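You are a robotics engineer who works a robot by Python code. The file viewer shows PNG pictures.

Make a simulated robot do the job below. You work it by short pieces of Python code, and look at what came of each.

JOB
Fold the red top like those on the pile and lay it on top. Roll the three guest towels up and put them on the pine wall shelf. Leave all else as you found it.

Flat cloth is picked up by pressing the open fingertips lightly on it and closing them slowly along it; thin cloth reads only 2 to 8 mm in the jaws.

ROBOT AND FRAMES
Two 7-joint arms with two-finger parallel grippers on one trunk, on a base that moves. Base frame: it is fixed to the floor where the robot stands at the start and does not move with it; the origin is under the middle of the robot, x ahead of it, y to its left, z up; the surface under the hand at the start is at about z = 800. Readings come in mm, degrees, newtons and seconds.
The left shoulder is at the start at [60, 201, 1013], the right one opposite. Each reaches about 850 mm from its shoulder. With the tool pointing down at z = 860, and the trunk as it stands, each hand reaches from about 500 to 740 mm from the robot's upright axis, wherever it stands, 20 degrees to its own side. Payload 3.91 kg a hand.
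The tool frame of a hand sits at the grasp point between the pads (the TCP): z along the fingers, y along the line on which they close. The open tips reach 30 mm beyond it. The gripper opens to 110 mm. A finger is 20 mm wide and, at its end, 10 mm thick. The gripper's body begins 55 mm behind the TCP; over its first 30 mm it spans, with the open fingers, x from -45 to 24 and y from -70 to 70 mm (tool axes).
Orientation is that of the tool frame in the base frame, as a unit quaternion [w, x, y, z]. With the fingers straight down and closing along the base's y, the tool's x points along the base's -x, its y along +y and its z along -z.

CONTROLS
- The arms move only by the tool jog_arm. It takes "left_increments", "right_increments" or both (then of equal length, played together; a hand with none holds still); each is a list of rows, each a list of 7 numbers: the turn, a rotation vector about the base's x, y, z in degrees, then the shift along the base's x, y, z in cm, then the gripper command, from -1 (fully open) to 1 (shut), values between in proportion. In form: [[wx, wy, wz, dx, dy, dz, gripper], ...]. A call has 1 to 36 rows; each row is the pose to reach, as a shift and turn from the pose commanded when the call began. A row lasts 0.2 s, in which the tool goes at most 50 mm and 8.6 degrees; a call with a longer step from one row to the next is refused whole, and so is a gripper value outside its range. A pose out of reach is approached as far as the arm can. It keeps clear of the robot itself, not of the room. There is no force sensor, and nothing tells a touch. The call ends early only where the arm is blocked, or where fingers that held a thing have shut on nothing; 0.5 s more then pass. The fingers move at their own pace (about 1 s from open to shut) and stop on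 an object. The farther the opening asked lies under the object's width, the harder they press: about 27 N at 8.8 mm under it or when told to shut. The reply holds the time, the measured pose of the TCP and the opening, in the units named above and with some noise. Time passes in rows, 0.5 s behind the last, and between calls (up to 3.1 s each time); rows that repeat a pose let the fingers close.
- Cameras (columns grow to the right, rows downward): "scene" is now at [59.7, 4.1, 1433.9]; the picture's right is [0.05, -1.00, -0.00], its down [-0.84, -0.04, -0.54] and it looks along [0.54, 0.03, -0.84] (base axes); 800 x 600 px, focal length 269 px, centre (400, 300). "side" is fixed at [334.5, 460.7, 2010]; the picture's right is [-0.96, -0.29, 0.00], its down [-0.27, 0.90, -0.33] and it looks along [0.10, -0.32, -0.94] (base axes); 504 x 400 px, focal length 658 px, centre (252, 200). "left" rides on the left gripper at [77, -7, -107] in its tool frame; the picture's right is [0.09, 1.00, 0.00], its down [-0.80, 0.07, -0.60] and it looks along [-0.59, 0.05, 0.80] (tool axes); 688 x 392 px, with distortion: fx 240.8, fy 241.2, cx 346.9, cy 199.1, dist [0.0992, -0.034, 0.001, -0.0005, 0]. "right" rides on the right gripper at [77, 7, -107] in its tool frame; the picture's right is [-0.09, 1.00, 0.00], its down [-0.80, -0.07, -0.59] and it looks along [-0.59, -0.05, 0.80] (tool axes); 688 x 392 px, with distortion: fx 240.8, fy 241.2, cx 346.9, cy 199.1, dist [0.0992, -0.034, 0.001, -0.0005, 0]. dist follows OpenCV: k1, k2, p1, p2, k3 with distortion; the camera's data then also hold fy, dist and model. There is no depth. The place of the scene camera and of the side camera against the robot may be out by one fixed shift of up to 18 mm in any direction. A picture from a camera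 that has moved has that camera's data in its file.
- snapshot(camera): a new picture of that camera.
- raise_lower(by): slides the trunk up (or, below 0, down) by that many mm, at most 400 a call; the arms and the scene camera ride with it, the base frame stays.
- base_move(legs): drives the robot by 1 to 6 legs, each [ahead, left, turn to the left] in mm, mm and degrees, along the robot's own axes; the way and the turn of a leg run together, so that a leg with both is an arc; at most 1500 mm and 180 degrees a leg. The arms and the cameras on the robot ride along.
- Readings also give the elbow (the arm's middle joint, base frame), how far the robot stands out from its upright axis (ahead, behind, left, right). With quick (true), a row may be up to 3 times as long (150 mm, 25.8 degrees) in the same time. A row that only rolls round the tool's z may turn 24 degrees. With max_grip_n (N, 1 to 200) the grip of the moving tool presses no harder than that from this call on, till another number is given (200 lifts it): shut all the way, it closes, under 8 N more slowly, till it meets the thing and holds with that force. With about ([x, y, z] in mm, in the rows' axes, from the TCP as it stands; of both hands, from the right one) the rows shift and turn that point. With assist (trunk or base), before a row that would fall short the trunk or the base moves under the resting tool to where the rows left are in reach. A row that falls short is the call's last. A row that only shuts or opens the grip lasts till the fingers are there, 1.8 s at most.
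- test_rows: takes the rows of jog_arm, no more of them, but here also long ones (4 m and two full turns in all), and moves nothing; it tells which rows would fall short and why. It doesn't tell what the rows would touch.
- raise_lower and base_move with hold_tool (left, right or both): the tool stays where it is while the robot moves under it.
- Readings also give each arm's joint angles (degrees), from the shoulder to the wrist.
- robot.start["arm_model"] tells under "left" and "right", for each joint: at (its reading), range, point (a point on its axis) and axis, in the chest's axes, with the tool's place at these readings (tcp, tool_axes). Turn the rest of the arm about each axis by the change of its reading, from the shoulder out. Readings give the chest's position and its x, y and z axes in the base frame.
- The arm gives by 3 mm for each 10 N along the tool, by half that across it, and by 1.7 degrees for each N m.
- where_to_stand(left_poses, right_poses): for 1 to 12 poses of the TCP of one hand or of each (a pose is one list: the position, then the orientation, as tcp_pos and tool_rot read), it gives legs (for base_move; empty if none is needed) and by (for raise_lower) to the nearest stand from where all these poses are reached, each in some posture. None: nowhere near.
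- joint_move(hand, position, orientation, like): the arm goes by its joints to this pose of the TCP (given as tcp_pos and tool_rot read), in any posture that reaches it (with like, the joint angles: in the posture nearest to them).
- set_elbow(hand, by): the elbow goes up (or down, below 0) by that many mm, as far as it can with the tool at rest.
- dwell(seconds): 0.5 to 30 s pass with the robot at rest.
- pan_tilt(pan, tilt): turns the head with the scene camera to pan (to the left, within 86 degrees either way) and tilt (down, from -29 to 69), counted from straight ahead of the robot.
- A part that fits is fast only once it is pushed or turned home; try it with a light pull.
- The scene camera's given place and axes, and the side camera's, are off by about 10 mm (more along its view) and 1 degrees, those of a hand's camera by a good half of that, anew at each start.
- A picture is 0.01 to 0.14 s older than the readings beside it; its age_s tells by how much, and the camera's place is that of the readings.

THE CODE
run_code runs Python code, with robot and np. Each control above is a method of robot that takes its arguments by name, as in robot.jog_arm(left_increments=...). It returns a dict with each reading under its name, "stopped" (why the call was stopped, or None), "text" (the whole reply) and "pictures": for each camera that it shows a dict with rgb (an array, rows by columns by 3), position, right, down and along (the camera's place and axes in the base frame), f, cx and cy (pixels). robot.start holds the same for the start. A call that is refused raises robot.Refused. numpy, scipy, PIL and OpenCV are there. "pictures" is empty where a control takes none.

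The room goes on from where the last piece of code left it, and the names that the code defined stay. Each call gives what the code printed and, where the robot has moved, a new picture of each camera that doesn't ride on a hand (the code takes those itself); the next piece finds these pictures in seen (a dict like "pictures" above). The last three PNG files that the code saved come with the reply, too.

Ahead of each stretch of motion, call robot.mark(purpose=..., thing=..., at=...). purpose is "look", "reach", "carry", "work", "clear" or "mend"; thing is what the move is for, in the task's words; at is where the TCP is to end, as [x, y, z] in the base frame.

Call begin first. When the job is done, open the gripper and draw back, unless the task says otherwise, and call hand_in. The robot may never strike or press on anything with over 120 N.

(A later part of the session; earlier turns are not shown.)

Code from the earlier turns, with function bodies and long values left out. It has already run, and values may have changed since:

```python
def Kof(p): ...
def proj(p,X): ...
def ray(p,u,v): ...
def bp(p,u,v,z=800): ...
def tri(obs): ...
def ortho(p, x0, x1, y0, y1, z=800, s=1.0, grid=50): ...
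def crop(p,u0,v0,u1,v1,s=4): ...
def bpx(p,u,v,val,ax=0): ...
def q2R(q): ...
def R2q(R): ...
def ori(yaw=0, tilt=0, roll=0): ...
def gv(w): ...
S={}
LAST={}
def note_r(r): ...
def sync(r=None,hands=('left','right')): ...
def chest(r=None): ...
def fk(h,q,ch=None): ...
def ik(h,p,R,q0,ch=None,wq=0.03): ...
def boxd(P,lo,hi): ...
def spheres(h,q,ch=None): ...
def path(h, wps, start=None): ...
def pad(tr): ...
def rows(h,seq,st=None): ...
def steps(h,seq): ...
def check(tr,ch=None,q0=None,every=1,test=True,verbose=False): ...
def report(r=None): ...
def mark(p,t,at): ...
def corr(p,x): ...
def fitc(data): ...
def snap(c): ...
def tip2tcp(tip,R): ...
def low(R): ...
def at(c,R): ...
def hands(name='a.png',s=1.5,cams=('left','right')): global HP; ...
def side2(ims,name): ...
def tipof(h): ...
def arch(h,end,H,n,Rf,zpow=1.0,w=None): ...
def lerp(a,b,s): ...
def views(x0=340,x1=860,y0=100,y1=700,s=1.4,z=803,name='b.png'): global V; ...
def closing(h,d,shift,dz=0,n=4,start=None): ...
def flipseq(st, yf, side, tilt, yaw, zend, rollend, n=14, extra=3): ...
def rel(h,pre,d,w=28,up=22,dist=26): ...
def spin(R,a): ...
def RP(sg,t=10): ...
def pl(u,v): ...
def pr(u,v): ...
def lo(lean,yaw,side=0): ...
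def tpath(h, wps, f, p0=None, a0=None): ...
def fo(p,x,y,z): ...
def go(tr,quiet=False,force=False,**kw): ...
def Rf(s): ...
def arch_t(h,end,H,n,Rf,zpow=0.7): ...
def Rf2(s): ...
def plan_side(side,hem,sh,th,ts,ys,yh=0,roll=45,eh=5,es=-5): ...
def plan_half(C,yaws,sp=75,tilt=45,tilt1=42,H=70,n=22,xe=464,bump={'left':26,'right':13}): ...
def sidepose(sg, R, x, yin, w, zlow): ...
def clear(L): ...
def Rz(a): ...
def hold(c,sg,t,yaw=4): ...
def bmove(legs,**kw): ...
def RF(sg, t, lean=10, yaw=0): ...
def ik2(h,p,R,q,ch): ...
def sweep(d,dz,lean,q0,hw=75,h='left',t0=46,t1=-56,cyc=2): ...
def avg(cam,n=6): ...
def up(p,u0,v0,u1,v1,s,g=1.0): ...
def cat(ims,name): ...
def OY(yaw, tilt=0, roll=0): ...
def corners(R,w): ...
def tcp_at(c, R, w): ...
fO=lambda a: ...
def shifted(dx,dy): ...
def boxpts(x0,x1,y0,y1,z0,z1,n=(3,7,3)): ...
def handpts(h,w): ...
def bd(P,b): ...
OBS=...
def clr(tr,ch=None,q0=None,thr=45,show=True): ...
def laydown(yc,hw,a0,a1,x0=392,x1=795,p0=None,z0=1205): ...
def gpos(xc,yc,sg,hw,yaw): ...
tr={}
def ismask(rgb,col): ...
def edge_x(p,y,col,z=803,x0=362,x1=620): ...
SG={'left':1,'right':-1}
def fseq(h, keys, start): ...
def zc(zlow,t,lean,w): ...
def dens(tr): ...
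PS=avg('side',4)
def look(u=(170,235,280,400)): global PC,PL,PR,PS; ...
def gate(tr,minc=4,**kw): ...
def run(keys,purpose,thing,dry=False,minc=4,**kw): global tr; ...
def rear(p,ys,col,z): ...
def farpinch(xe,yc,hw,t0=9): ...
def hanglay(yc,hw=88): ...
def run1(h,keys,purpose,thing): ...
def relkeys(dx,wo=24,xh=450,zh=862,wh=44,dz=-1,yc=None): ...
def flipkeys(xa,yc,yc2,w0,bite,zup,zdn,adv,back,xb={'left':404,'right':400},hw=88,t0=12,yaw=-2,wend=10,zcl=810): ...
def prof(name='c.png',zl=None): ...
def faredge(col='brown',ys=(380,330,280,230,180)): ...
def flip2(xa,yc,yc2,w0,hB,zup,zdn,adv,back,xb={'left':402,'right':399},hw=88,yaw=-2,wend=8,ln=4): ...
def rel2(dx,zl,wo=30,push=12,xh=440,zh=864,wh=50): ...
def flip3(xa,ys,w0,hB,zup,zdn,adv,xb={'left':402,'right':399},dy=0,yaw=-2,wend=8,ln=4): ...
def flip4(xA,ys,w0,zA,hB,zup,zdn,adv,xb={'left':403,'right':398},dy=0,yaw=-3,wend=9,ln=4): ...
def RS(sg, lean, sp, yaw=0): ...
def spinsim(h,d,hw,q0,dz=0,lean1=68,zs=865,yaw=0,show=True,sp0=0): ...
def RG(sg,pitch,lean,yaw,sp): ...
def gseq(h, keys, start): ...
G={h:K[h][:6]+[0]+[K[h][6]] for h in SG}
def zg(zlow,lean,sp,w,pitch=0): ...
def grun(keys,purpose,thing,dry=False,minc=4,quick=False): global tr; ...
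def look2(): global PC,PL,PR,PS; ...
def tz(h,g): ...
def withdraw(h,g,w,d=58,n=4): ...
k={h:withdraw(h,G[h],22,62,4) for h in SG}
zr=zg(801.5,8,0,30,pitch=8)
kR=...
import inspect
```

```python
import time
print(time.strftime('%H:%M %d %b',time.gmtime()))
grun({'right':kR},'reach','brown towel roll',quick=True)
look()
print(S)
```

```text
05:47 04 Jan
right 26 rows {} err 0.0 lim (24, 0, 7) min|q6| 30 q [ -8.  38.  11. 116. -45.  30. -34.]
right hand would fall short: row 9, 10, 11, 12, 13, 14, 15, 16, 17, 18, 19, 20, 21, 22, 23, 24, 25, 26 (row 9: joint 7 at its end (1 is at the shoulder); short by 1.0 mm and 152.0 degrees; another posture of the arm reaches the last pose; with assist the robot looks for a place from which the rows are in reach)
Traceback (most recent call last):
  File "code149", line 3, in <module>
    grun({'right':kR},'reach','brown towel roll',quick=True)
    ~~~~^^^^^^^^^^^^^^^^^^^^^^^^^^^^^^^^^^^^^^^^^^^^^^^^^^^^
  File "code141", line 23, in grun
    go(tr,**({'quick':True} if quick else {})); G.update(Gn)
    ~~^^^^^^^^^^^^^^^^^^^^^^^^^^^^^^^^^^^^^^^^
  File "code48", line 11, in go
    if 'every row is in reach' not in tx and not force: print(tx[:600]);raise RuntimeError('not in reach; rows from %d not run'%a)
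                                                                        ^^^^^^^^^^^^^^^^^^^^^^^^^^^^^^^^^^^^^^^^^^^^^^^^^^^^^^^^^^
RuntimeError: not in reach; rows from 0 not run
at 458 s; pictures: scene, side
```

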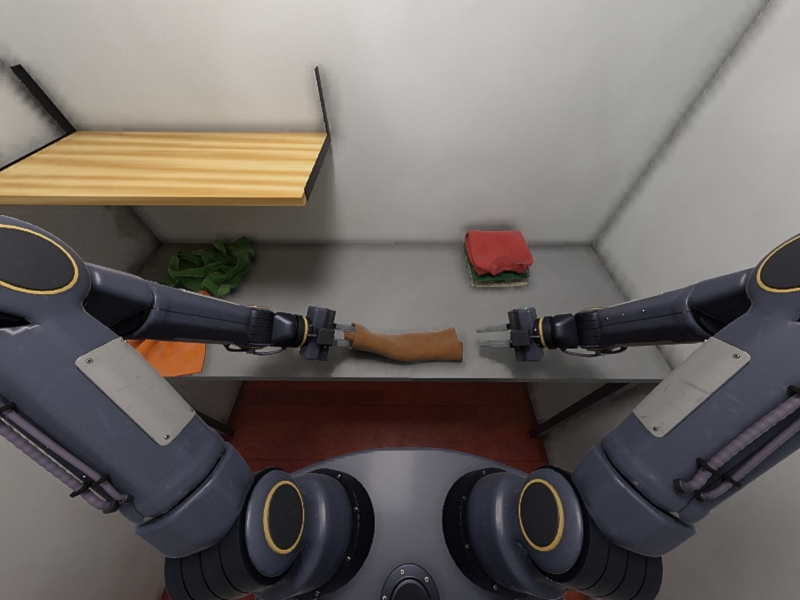

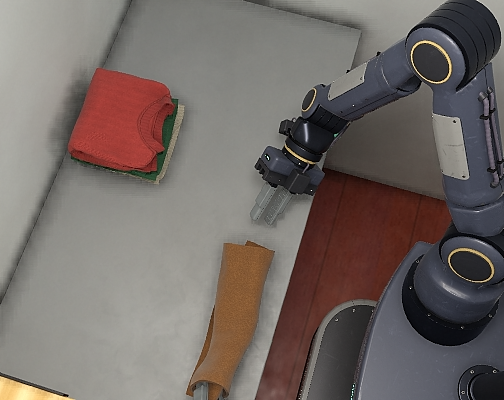

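```python
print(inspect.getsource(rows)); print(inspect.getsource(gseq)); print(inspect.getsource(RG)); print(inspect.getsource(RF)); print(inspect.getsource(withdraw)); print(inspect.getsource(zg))
rw=np.array(rows('right',tr['right']))
print(np.round(rw[:13],1))
print(LAST['text'][:1500])
```

```text
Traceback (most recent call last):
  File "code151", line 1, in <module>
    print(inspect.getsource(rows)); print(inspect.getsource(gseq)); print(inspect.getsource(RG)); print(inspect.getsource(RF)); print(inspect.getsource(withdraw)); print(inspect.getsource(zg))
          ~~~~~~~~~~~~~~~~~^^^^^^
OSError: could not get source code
at 458 s; pictures: none, as the robot has not moved
```

```python
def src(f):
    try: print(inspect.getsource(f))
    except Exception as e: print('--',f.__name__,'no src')
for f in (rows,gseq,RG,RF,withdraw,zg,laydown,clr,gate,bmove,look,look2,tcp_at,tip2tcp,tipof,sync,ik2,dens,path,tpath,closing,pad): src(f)
rw=np.array(rows('right',tr['right']))
print(np.round(rw[:13],1))
print(LAST['text'][:1500])
```

```text
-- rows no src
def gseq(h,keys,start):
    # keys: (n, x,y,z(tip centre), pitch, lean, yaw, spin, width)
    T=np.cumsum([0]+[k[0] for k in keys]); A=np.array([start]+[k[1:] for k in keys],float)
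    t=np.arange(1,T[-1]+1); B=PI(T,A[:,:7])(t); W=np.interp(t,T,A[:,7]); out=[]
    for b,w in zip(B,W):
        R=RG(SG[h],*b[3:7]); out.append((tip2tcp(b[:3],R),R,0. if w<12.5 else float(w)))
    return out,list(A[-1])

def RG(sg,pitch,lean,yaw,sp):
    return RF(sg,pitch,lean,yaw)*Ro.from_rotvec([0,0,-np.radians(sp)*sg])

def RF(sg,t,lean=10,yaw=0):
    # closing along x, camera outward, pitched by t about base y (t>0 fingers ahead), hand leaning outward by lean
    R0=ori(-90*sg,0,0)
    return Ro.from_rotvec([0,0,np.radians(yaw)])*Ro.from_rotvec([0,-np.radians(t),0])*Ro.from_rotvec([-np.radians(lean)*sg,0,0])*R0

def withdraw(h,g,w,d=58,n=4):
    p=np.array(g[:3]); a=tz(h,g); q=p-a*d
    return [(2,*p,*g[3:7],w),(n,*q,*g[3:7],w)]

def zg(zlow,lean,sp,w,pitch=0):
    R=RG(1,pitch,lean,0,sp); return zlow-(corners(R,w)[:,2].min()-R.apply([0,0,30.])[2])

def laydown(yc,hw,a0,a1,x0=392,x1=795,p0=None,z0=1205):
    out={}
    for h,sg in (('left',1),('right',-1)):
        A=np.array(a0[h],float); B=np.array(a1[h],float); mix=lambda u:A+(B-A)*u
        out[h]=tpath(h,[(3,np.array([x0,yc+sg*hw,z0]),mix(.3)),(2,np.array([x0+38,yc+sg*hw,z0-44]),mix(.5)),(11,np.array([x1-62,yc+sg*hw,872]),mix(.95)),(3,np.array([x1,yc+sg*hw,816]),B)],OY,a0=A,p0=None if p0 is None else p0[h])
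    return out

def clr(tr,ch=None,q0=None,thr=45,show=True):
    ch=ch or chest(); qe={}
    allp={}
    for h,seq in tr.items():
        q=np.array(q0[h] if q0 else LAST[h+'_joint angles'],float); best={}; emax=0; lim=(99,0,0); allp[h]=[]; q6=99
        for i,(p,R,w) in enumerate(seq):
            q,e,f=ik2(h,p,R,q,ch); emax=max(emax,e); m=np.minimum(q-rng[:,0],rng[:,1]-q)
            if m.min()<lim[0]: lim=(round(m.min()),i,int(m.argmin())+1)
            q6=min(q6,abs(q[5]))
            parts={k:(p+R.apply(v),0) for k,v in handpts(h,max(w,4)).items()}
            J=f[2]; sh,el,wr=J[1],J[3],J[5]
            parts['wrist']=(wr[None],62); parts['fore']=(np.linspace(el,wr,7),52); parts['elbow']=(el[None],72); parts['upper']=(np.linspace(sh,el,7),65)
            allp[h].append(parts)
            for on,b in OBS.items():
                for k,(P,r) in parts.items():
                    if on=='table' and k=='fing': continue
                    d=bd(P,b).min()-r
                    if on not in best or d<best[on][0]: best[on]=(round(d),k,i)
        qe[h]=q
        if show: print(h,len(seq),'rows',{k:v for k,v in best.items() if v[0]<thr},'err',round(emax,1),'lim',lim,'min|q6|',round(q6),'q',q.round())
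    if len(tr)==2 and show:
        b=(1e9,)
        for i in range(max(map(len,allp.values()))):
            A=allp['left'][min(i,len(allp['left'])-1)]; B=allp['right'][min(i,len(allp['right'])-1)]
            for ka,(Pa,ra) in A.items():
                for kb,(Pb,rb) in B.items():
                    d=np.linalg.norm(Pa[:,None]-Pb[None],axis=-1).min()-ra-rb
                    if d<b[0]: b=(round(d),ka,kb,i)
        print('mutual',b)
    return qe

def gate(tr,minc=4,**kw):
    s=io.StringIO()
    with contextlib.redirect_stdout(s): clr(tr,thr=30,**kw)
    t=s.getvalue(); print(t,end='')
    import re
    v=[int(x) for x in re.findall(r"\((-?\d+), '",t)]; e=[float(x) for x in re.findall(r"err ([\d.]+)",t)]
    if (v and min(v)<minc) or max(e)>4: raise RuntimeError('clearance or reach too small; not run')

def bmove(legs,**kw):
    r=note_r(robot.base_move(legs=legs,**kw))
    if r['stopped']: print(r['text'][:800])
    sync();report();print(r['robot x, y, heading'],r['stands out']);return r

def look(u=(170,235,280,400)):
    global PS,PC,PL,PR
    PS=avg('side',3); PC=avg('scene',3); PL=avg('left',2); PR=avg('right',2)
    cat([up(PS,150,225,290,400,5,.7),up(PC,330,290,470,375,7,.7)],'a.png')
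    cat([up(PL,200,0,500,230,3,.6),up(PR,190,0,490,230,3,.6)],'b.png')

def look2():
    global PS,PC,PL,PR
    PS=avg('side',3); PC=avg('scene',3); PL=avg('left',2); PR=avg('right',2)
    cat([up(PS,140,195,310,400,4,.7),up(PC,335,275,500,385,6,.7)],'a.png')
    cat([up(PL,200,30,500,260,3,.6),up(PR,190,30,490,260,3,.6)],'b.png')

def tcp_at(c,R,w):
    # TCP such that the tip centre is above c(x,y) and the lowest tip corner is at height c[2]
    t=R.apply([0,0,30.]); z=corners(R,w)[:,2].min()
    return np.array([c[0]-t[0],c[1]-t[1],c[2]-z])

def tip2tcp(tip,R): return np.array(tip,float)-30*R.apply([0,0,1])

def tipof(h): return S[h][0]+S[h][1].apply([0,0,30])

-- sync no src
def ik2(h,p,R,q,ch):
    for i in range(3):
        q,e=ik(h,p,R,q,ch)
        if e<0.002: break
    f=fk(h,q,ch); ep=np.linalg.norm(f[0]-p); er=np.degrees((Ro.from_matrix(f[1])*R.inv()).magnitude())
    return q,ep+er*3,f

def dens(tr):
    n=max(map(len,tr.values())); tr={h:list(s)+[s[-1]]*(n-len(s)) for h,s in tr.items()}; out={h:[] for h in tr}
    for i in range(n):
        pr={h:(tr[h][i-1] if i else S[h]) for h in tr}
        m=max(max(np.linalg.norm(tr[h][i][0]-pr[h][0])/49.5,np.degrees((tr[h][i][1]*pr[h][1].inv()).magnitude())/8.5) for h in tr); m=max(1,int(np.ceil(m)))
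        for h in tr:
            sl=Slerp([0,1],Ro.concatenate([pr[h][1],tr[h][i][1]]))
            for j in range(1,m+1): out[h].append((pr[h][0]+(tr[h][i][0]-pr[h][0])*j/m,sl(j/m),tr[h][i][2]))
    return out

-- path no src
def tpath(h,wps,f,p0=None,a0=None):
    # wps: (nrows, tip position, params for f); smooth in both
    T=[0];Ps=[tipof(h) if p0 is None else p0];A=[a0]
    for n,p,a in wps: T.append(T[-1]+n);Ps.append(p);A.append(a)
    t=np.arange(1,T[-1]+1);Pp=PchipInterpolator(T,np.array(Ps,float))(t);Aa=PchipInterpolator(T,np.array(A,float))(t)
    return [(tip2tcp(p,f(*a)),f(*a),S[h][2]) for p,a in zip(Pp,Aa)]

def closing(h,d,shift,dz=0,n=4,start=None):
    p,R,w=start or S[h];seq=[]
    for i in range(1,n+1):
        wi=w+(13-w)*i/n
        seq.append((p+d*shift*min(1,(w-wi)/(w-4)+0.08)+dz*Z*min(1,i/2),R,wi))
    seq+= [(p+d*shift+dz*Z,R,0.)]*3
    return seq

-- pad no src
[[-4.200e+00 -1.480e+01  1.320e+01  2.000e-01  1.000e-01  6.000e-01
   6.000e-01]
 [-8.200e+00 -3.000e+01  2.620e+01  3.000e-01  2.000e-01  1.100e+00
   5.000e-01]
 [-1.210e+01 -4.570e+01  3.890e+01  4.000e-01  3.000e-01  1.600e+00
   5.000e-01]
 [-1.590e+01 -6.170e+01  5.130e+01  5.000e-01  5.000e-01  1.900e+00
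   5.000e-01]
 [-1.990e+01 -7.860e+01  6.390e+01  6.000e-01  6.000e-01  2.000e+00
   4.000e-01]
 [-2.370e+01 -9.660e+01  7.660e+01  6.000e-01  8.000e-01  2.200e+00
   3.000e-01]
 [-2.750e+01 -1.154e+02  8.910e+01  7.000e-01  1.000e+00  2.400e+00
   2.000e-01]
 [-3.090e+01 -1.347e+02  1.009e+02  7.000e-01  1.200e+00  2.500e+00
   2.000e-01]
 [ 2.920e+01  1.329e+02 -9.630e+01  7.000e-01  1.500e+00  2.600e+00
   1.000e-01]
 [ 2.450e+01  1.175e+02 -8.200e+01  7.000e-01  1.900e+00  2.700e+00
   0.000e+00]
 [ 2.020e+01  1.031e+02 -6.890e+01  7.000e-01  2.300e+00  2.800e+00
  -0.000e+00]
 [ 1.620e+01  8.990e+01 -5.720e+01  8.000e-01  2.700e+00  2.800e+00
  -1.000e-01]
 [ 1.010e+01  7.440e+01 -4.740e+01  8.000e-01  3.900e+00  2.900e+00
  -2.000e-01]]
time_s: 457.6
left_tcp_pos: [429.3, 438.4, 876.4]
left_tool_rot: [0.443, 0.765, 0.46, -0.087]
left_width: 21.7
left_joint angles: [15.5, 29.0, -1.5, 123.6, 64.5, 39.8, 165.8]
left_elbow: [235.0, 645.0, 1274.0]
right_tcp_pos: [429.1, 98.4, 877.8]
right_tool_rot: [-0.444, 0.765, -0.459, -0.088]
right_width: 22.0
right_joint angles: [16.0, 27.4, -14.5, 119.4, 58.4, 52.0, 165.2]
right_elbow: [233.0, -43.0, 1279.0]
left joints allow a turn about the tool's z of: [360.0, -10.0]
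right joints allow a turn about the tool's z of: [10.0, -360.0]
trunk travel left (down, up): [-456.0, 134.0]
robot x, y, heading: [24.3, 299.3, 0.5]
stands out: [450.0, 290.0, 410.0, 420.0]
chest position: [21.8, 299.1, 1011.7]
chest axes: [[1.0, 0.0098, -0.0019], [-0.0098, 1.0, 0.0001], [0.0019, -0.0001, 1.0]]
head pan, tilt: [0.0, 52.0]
at 458 s; pictures: none, as the robot has not moved
```

```python
rows0=rows
def rows(h,seq):
    rw=np.array(rows0(h,seq),float); prev=np.zeros(3)
    for i in range(len(rw)):
        v=rw[i,:3]; a=np.linalg.norm(v)
        if a>1e-6:
            alt=v*(a-360)/a
            if np.linalg.norm(alt-prev)<np.linalg.norm(v-prev): rw[i,:3]=alt
        prev=rw[i,:3].copy()
    return rw.tolist()
rw=np.array(rows('right',tr['right']))
np.set_printoptions(suppress=True,linewidth=160)
print(np.round(rw,1))
print(robot.test_rows(right_increments=rw.tolist())['text'])
```

```text
[[  -4.2  -14.8   13.2    0.2    0.1    0.6    0.6]
 [  -8.2  -30.    26.2    0.3    0.2    1.1    0.5]
 [ -12.1  -45.7   38.9    0.4    0.3    1.6    0.5]
 [ -15.9  -61.7   51.3    0.5    0.5    1.9    0.5]
 [ -19.9  -78.6   63.9    0.6    0.6    2.     0.4]
 [ -23.7  -96.6   76.6    0.6    0.8    2.2    0.3]
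 [ -27.5 -115.4   89.1    0.7    1.     2.4    0.2]
 [ -30.9 -134.7  100.9    0.7    1.2    2.5    0.2]
 [ -33.8 -154.2  111.7    0.7    1.5    2.6    0.1]
 [ -36.2 -173.5  121.     0.7    1.9    2.7    0. ]
 [ -37.7 -192.4  128.5    0.7    2.3    2.8   -0. ]
 [ -38.  -210.3  133.9    0.8    2.7    2.8   -0.1]
 [ -30.9 -227.3  144.6    0.8    3.9    2.9   -0.2]
 [   0.7 -240.7  164.5    0.7    5.9    3.    -0.4]
 [  73.2 -237.7  181.     0.6    8.3    3.    -0.5]
 [ 163.4 -204.2  174.7    0.5   10.5    2.7   -0.6]
 [ 205.7 -173.2  162.5    0.4   11.9    2.3   -0.7]
 [ 212.8 -161.6  161.2    0.5   12.6    0.5   -0.7]
 [ 217.5 -153.1  160.     0.7   13.1   -2.1   -0.7]
 [ 219.1 -149.9  159.5    0.7   13.3   -3.6   -0.7]
 [ 219.1 -149.9  159.5    0.7   13.3   -3.8   -0.5]
 [ 219.1 -149.9  159.5    0.7   13.3   -4.    -0.2]
 [ 219.1 -149.9  159.5    0.7   13.3   -4.1    0.1]
 [ 219.1 -149.9  159.5    0.7   13.3   -4.1    0.3]
 [ 219.1 -149.9  159.5    0.7   13.3   -4.1    0.6]
 [ 219.1 -149.9  159.5    0.7   13.3   -4.1    0.6]]
every row is in reach
at 458 s; pictures: scene, side
```

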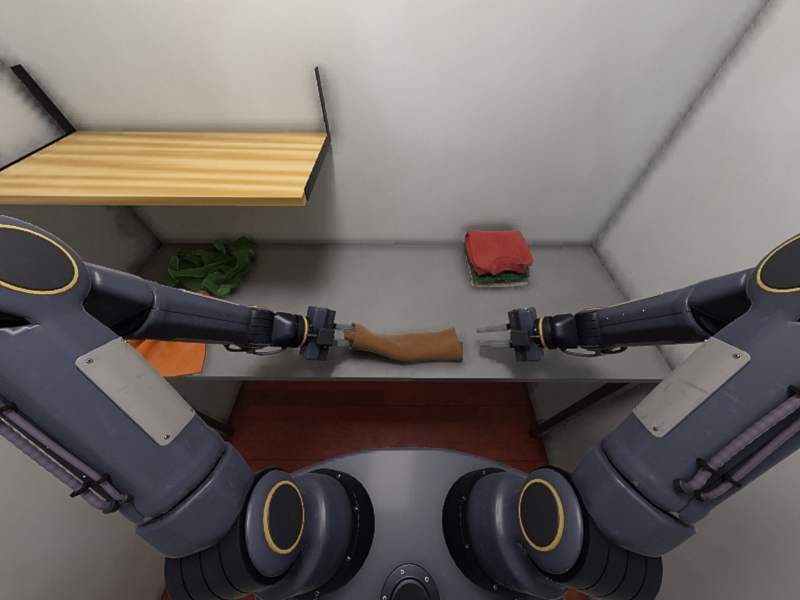

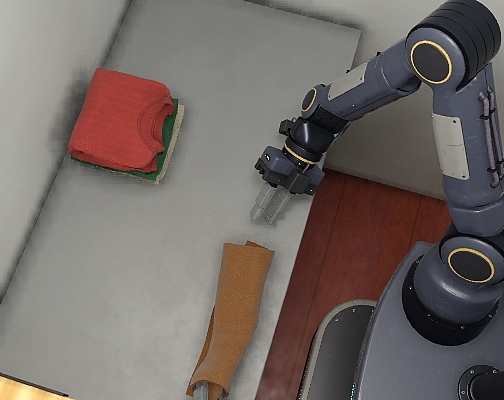

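```python
grun({'right':kR},'reach','brown towel roll',quick=True)
look()
```

```text
right 26 rows {} err 0.0 lim (24, 0, 7) min|q6| 30 q [ -8.  38.  11. 116. -45.  30. -34.]
left [429.2, 439.7, 876.7] off [-0.3 -0.2 -1.4] rot 0.3 w 21.7 q [ 16.  29.  -2. 124.  64.  40. 166.] elb [235.0, 646.0, 1275.0]
right [436.3, 231.9, 837.3] off [-0.6  0.1  0.7] rot 0.0 w 23.6 q [-10.  37.  10. 117. -44.  29. -34.] elb [285.0, 41.0, 1277.0]
t 464.4 stopped None chest [21.7, 299.6, 1012.2]
at 465 s; pictures: scene, side, a.png, b.png
```

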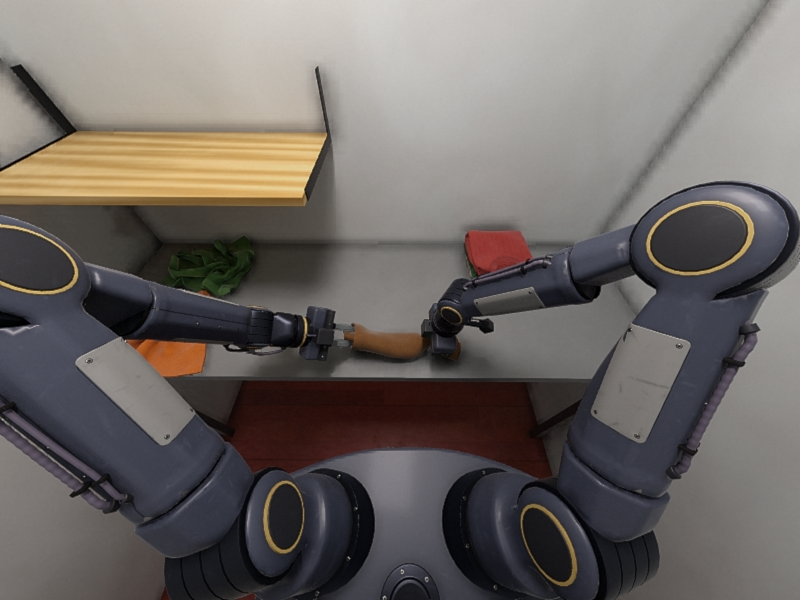

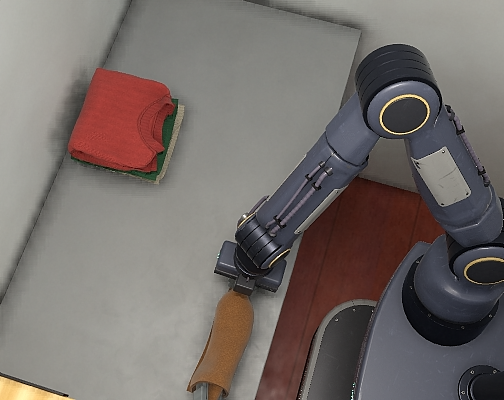

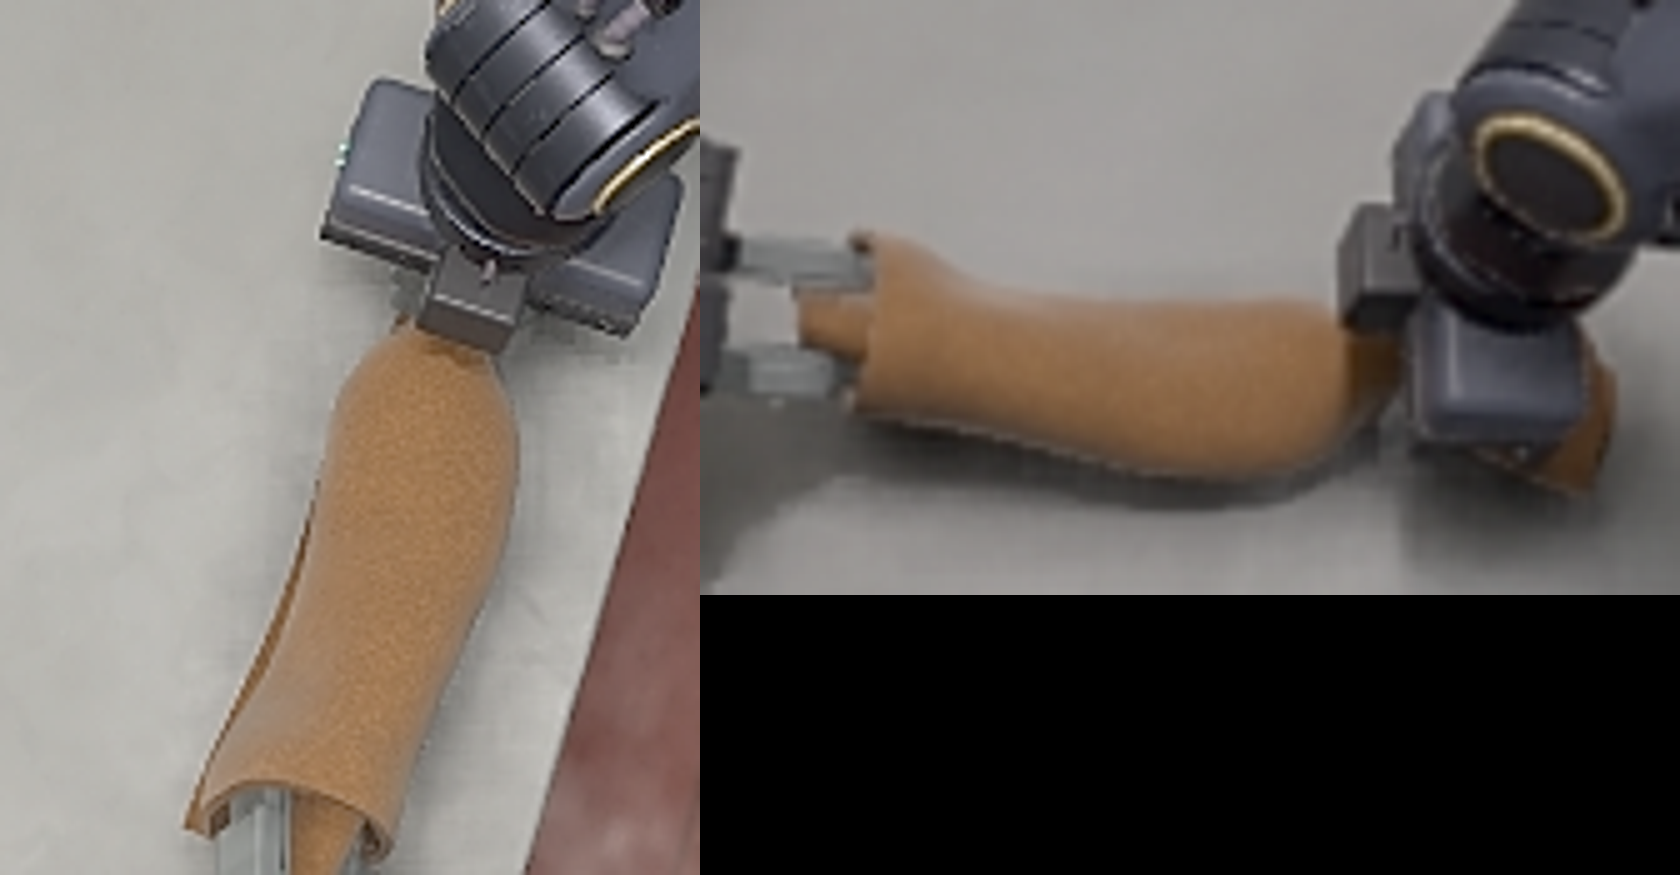

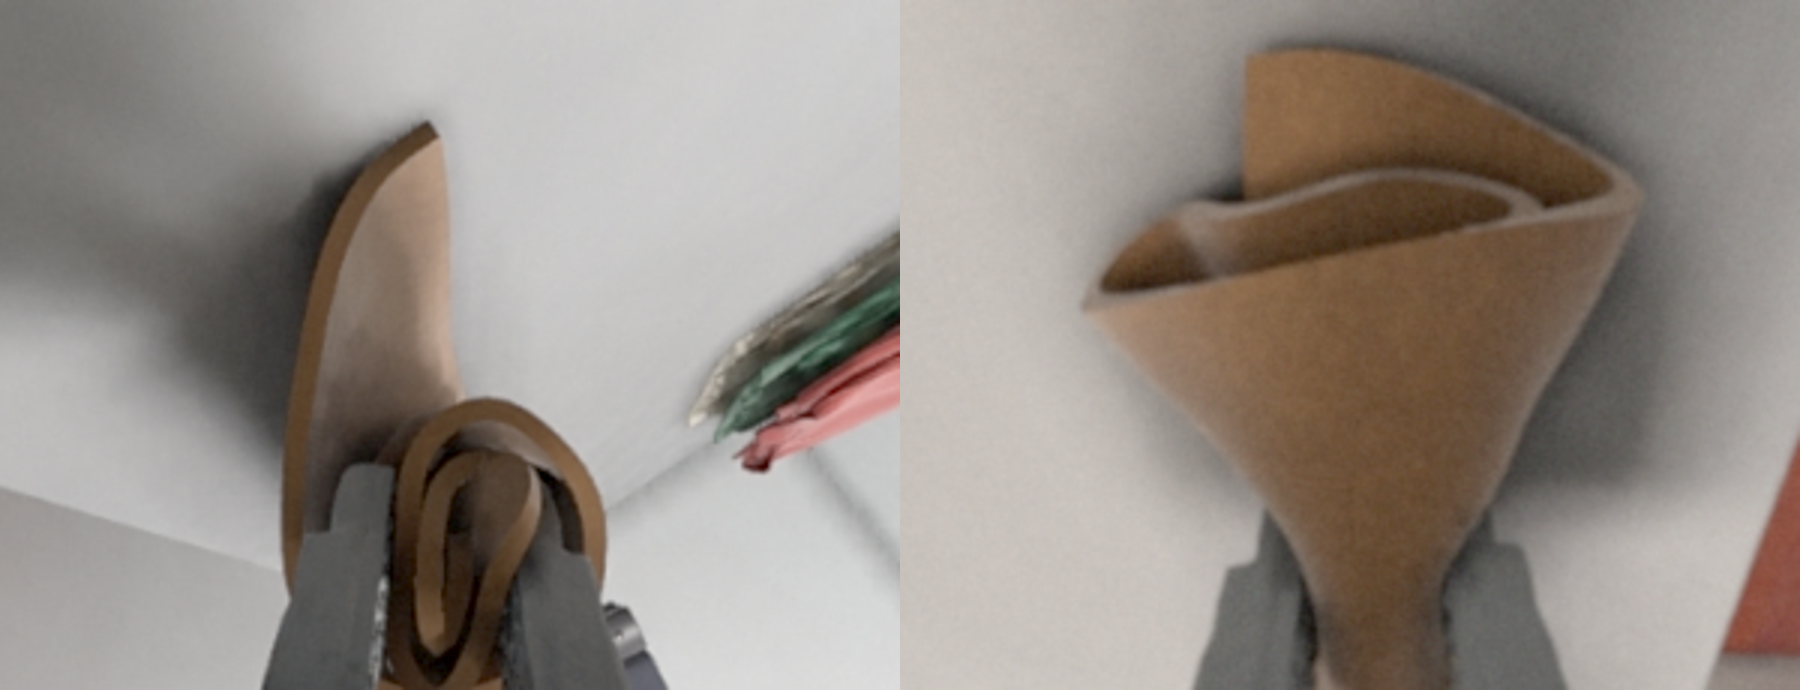

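```python
g=G['left']; a=tz('left',g); print(a)
p=np.array([438,412,842.]); q=p-a*64
kL=[(2,*p,0,54,20,312,28),(4,*q,0,54,18,312,28),(4,q[0]+8,q[1]+8,q[2]+6,0,56,10,235,36),(7,438,462,890,0,52,2,90,60)]
grun({'left':kL},'clear','brown towel roll',quick=True,dry=True)
grun({'left':kL[:2]},'clear','brown towel roll',quick=True)
look()
```

```text
[ 0.27670011 -0.7602273  -0.58778525]
Traceback (most recent call last):
  File "code155", line 4, in <module>
    grun({'left':kL},'clear','brown towel roll',quick=True,dry=True)
    ~~~~^^^^^^^^^^^^^^^^^^^^^^^^^^^^^^^^^^^^^^^^^^^^^^^^^^^^^^^^^^^^
  File "code141", line 19, in grun
    elif max(s[1] for s in st)>24 or max(s[0] for s in st)>60: raise RuntimeError(f'too quick {st}')
                                                               ^^^^^^^^^^^^^^^^^^^^^^^^^^^^^^^^^^^^^
RuntimeError: too quick [array([21.7, 26.7])]
at 465 s; pictures: none, as the robot has not moved
```

```python
grun({'left':kL[:2]},'clear','brown towel roll',quick=True)
look()
```

```text
left 6 rows {} err 0.0 lim (2, 5, 7) min|q6| 38 q [ 19.  24.  -6. 122.  54.  49. 170.]
left [413.2, 482.9, 897.1] off [ 0.4 -0.8 -0.2] rot 0.3 w 27.7 q [ 18.  24.  -7. 122.  54.  49. 170.] elb [204.0, 648.0, 1289.0]
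right [436.2, 231.9, 837.4] off [-0.7  0.1  0.8] rot 0.2 w 23.6 q [-10.  37.  10. 117. -44.  29. -34.] elb [285.0, 41.0, 1276.0]
t 466.9 stopped None chest [21.6, 299.7, 1012.1]
at 467 s; pictures: scene, side, a.png, b.png
```

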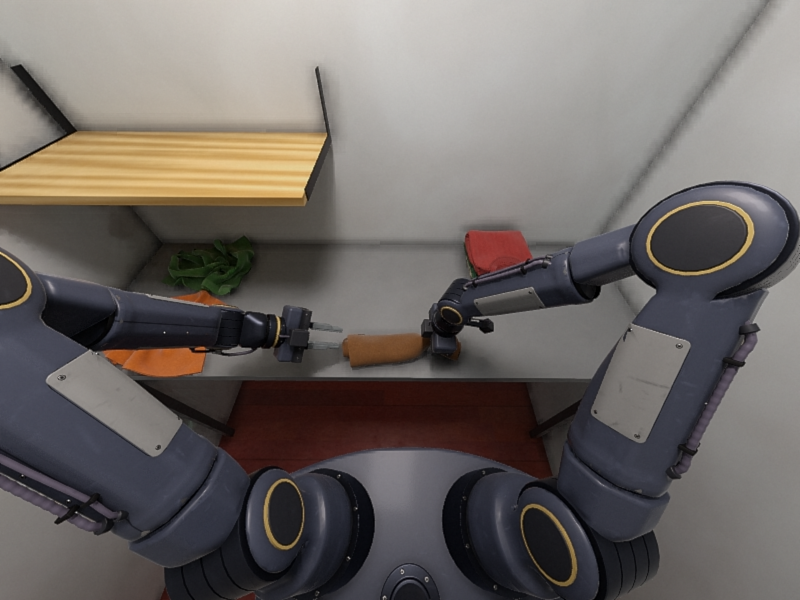

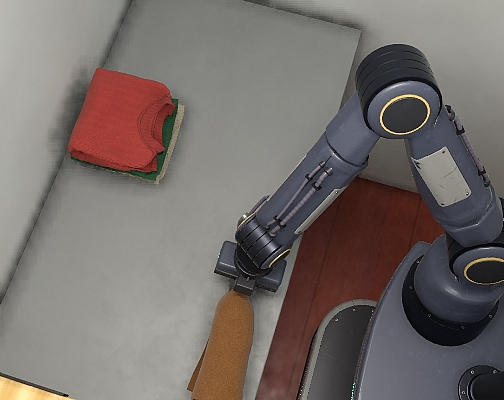

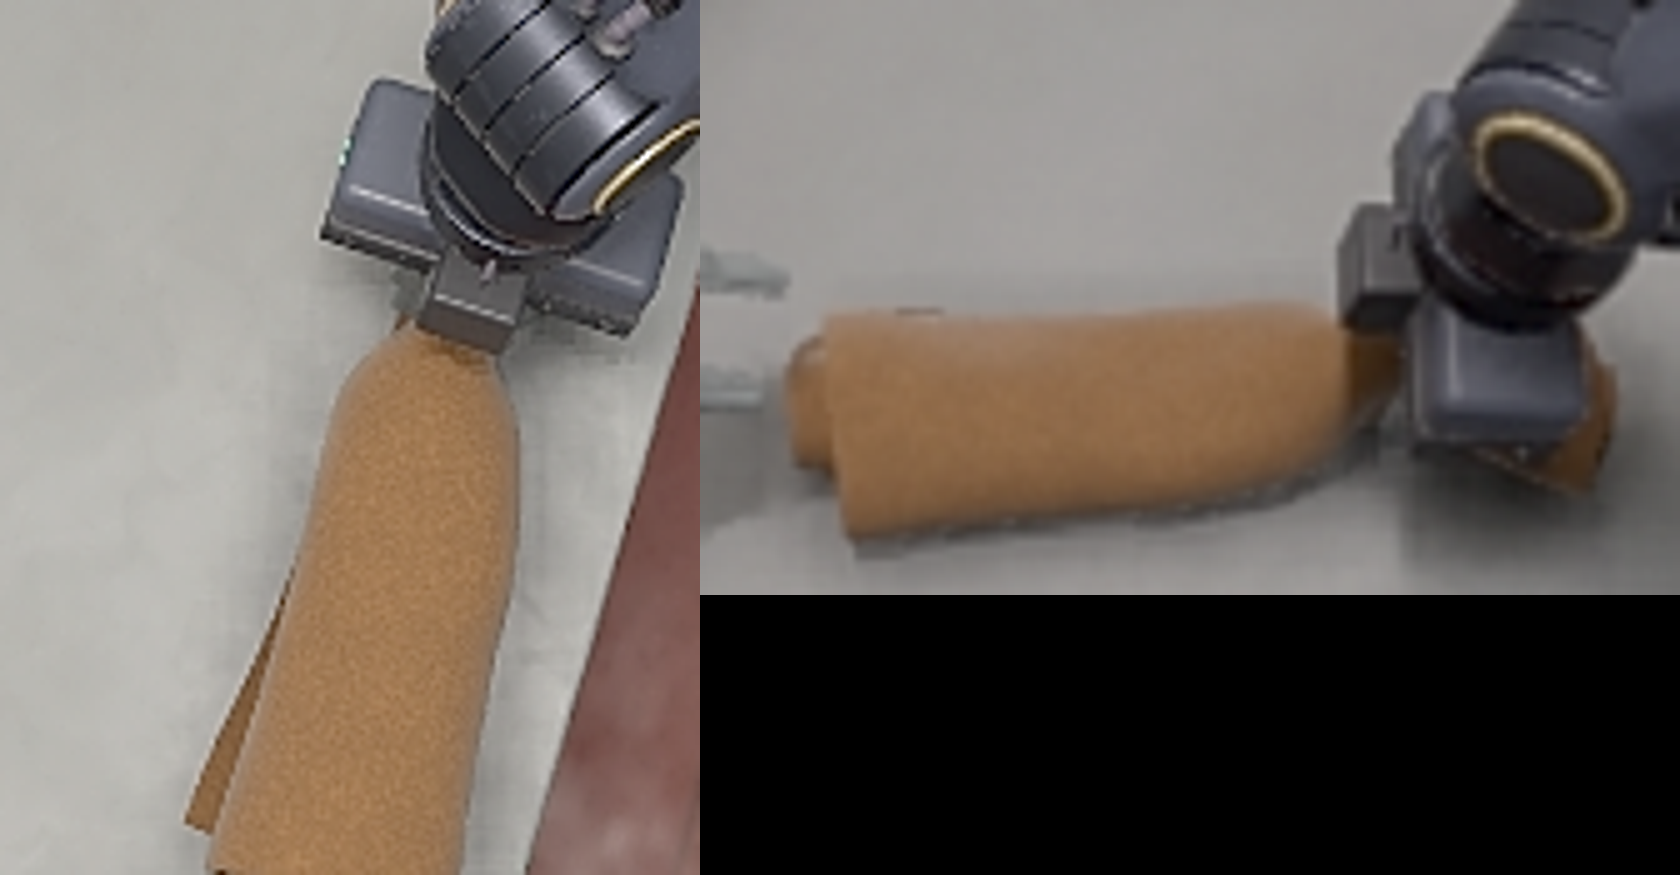

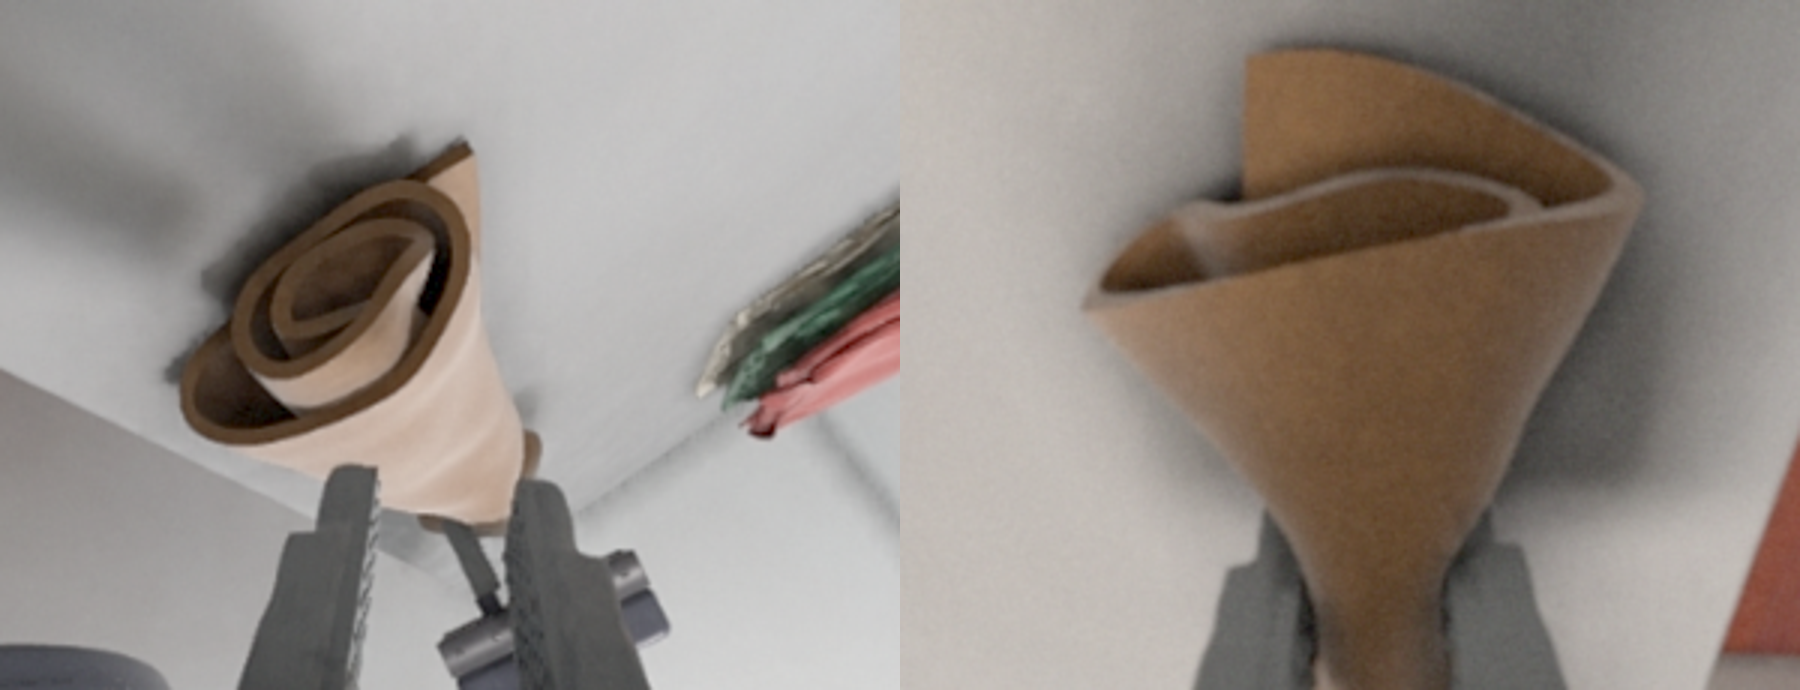

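```python
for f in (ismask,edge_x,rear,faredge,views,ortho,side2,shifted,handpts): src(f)
print(OBS)
views(340,560,140,500,3,820,'c.png')
```

```text
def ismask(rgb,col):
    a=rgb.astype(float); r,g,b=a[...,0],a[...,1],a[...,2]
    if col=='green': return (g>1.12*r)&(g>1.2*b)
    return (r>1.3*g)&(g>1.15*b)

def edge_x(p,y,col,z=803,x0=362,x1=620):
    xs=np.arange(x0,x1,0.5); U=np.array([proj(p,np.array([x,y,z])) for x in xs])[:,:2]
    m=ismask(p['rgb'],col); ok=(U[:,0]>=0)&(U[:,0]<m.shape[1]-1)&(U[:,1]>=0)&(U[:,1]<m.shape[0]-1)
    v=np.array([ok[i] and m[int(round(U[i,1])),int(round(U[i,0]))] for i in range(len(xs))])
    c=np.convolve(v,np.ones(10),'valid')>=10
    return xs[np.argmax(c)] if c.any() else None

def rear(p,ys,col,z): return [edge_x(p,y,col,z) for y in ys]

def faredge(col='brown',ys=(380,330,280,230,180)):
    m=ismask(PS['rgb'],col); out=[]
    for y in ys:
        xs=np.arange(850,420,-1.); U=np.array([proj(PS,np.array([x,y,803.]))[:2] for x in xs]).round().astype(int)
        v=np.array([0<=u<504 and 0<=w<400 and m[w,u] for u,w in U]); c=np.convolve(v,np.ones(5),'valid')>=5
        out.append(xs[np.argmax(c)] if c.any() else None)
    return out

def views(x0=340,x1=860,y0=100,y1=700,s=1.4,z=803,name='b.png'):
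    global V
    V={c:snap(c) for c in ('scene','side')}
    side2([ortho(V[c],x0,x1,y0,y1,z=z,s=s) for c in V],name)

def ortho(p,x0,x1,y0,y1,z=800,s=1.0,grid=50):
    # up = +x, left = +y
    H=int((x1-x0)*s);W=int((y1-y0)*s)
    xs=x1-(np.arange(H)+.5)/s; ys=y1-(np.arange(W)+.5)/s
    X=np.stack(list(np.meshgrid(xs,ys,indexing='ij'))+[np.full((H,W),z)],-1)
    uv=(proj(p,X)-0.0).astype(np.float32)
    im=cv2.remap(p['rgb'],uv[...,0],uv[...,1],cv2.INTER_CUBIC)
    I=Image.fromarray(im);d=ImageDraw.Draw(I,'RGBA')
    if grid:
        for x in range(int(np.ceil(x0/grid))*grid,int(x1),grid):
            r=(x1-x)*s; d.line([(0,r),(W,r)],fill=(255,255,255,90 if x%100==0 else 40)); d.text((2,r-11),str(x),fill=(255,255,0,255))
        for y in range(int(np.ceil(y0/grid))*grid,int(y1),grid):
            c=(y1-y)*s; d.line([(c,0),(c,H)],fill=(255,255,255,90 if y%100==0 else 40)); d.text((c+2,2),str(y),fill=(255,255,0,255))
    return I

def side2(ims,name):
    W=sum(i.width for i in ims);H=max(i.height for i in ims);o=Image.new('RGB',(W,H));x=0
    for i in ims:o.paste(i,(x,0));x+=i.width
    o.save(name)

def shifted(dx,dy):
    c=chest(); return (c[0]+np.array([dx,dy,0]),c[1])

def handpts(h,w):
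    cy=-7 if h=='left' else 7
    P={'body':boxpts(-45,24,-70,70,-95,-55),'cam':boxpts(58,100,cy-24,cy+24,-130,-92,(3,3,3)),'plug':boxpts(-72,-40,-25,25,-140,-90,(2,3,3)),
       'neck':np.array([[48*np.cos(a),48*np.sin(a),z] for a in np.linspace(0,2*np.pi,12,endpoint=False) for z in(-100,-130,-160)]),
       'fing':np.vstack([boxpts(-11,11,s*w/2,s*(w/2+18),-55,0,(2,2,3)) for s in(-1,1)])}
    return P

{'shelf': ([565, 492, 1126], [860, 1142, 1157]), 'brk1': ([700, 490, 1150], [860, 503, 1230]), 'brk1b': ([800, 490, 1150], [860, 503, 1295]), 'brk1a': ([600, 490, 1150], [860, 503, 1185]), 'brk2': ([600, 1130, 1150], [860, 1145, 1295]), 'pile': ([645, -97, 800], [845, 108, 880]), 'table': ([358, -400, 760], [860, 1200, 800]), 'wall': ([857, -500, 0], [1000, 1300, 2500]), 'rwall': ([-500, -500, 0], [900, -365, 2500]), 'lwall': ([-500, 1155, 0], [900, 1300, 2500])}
at 467 s; pictures: none, as the robot has not moved
```

View /tmp/c.png

```text
The path /tmp/c.png does not exist. Please provide a valid path.
```

```python
import os; print(os.getcwd())
print(rear(PS,[420,400,380,360,330,300],'brown',815), faredge('brown',(420,400,380,360,330,300)))
views(340,560,140,500,2.5,820,'a.png')
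```

```text
/workdir/runs/start0
[np.float64(385.5), np.float64(388.0), np.float64(390.5), np.float64(393.0), np.float64(395.0), np.float64(402.0)] [np.float64(476.0), np.float64(473.0), np.float64(473.0), np.float64(466.0), np.float64(468.0), np.float64(469.0)]
at 467 s; pictures: a.png
```

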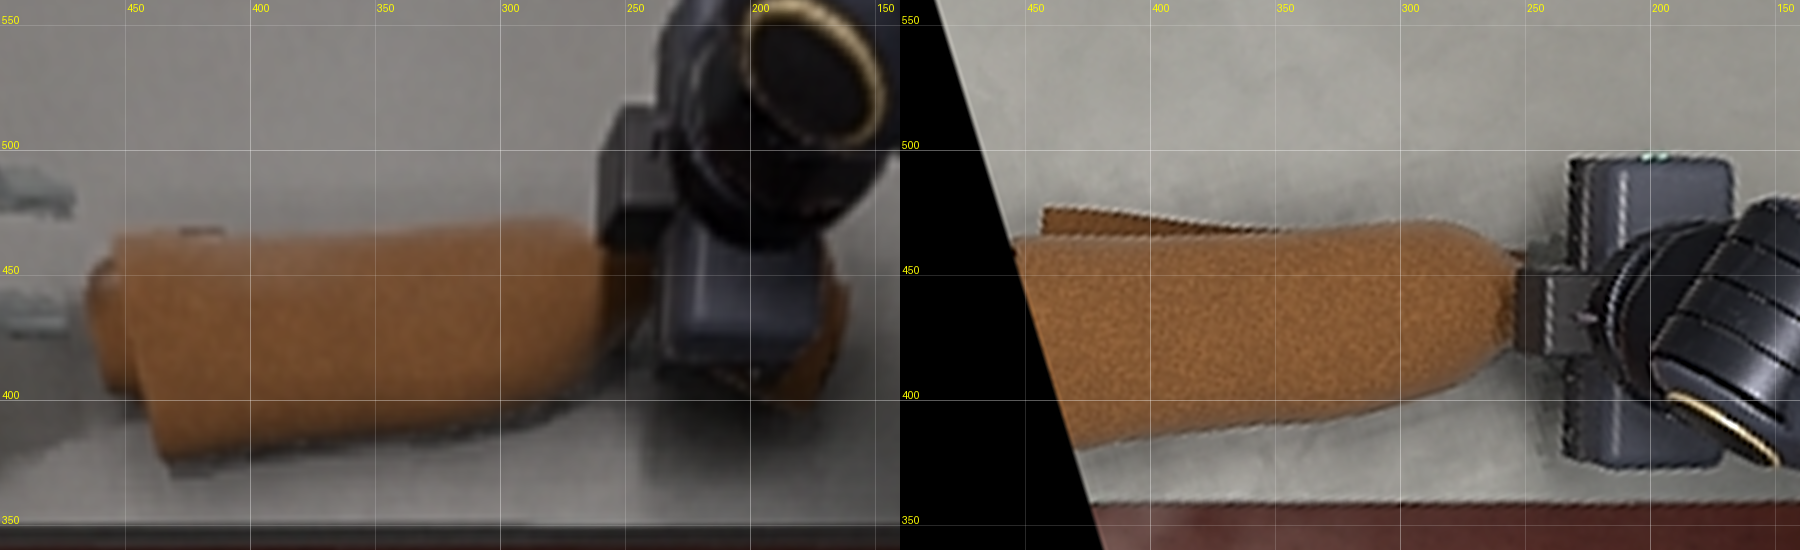

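```python
zl=G['right'][2]
kL=[(4,428,468,884,0,56,12,235,36),(8,432,462,890,0,52,2,70,64),(5,430,402,876,8,14,0,0,100),(3,431,390,zl+5,8,8,0,0,100),(5,437,390,zl-1,8,8,0,0,23),(1,437,390,zl-1,8,8,0,0,21)]
grun({'left':kL,'right':[(26,*G['right'])]},'reach','brown towel roll',quick=True,dry=True)
grun({'left':kL},'reach','brown towel roll',quick=True)
look()
```

```text
left 26 rows {} err 0.0 lim (20, 0, 7) min|q6| 34 q [  3.  38.  22. 118. -54.  34. -31.]
right 26 rows {} err 0.0 lim (36, 25, 4) min|q6| 29 q [ -9.  38.  10. 116. -44.  29. -35.]
mutual (45, 'plug', 'plug', 25)
[array([29.3, 22.9]), array([0., 0.])]
left 26 rows {} err 0.0 lim (20, 0, 7) min|q6| 34 q [  3.  38.  22. 118. -54.  34. -31.]
left [433.2, 392.1, 836.3] off [ 0.3 -2.1  0.7] rot 0.2 w 23.9 q [  1.  37.  20. 118. -52.  32. -32.] elb [282.1, 598.0, 1264.0]
right [436.2, 231.9, 837.3] off [-0.7  0.1  0.7] rot 0.1 w 23.6 q [-10.  38.  10. 117. -44.  29. -34.] elb [285.0, 41.0, 1277.0]
t 472.4 stopped None chest [21.7, 299.3, 1012.6]
at 472 s; pictures: scene, side, a.png, b.png
```

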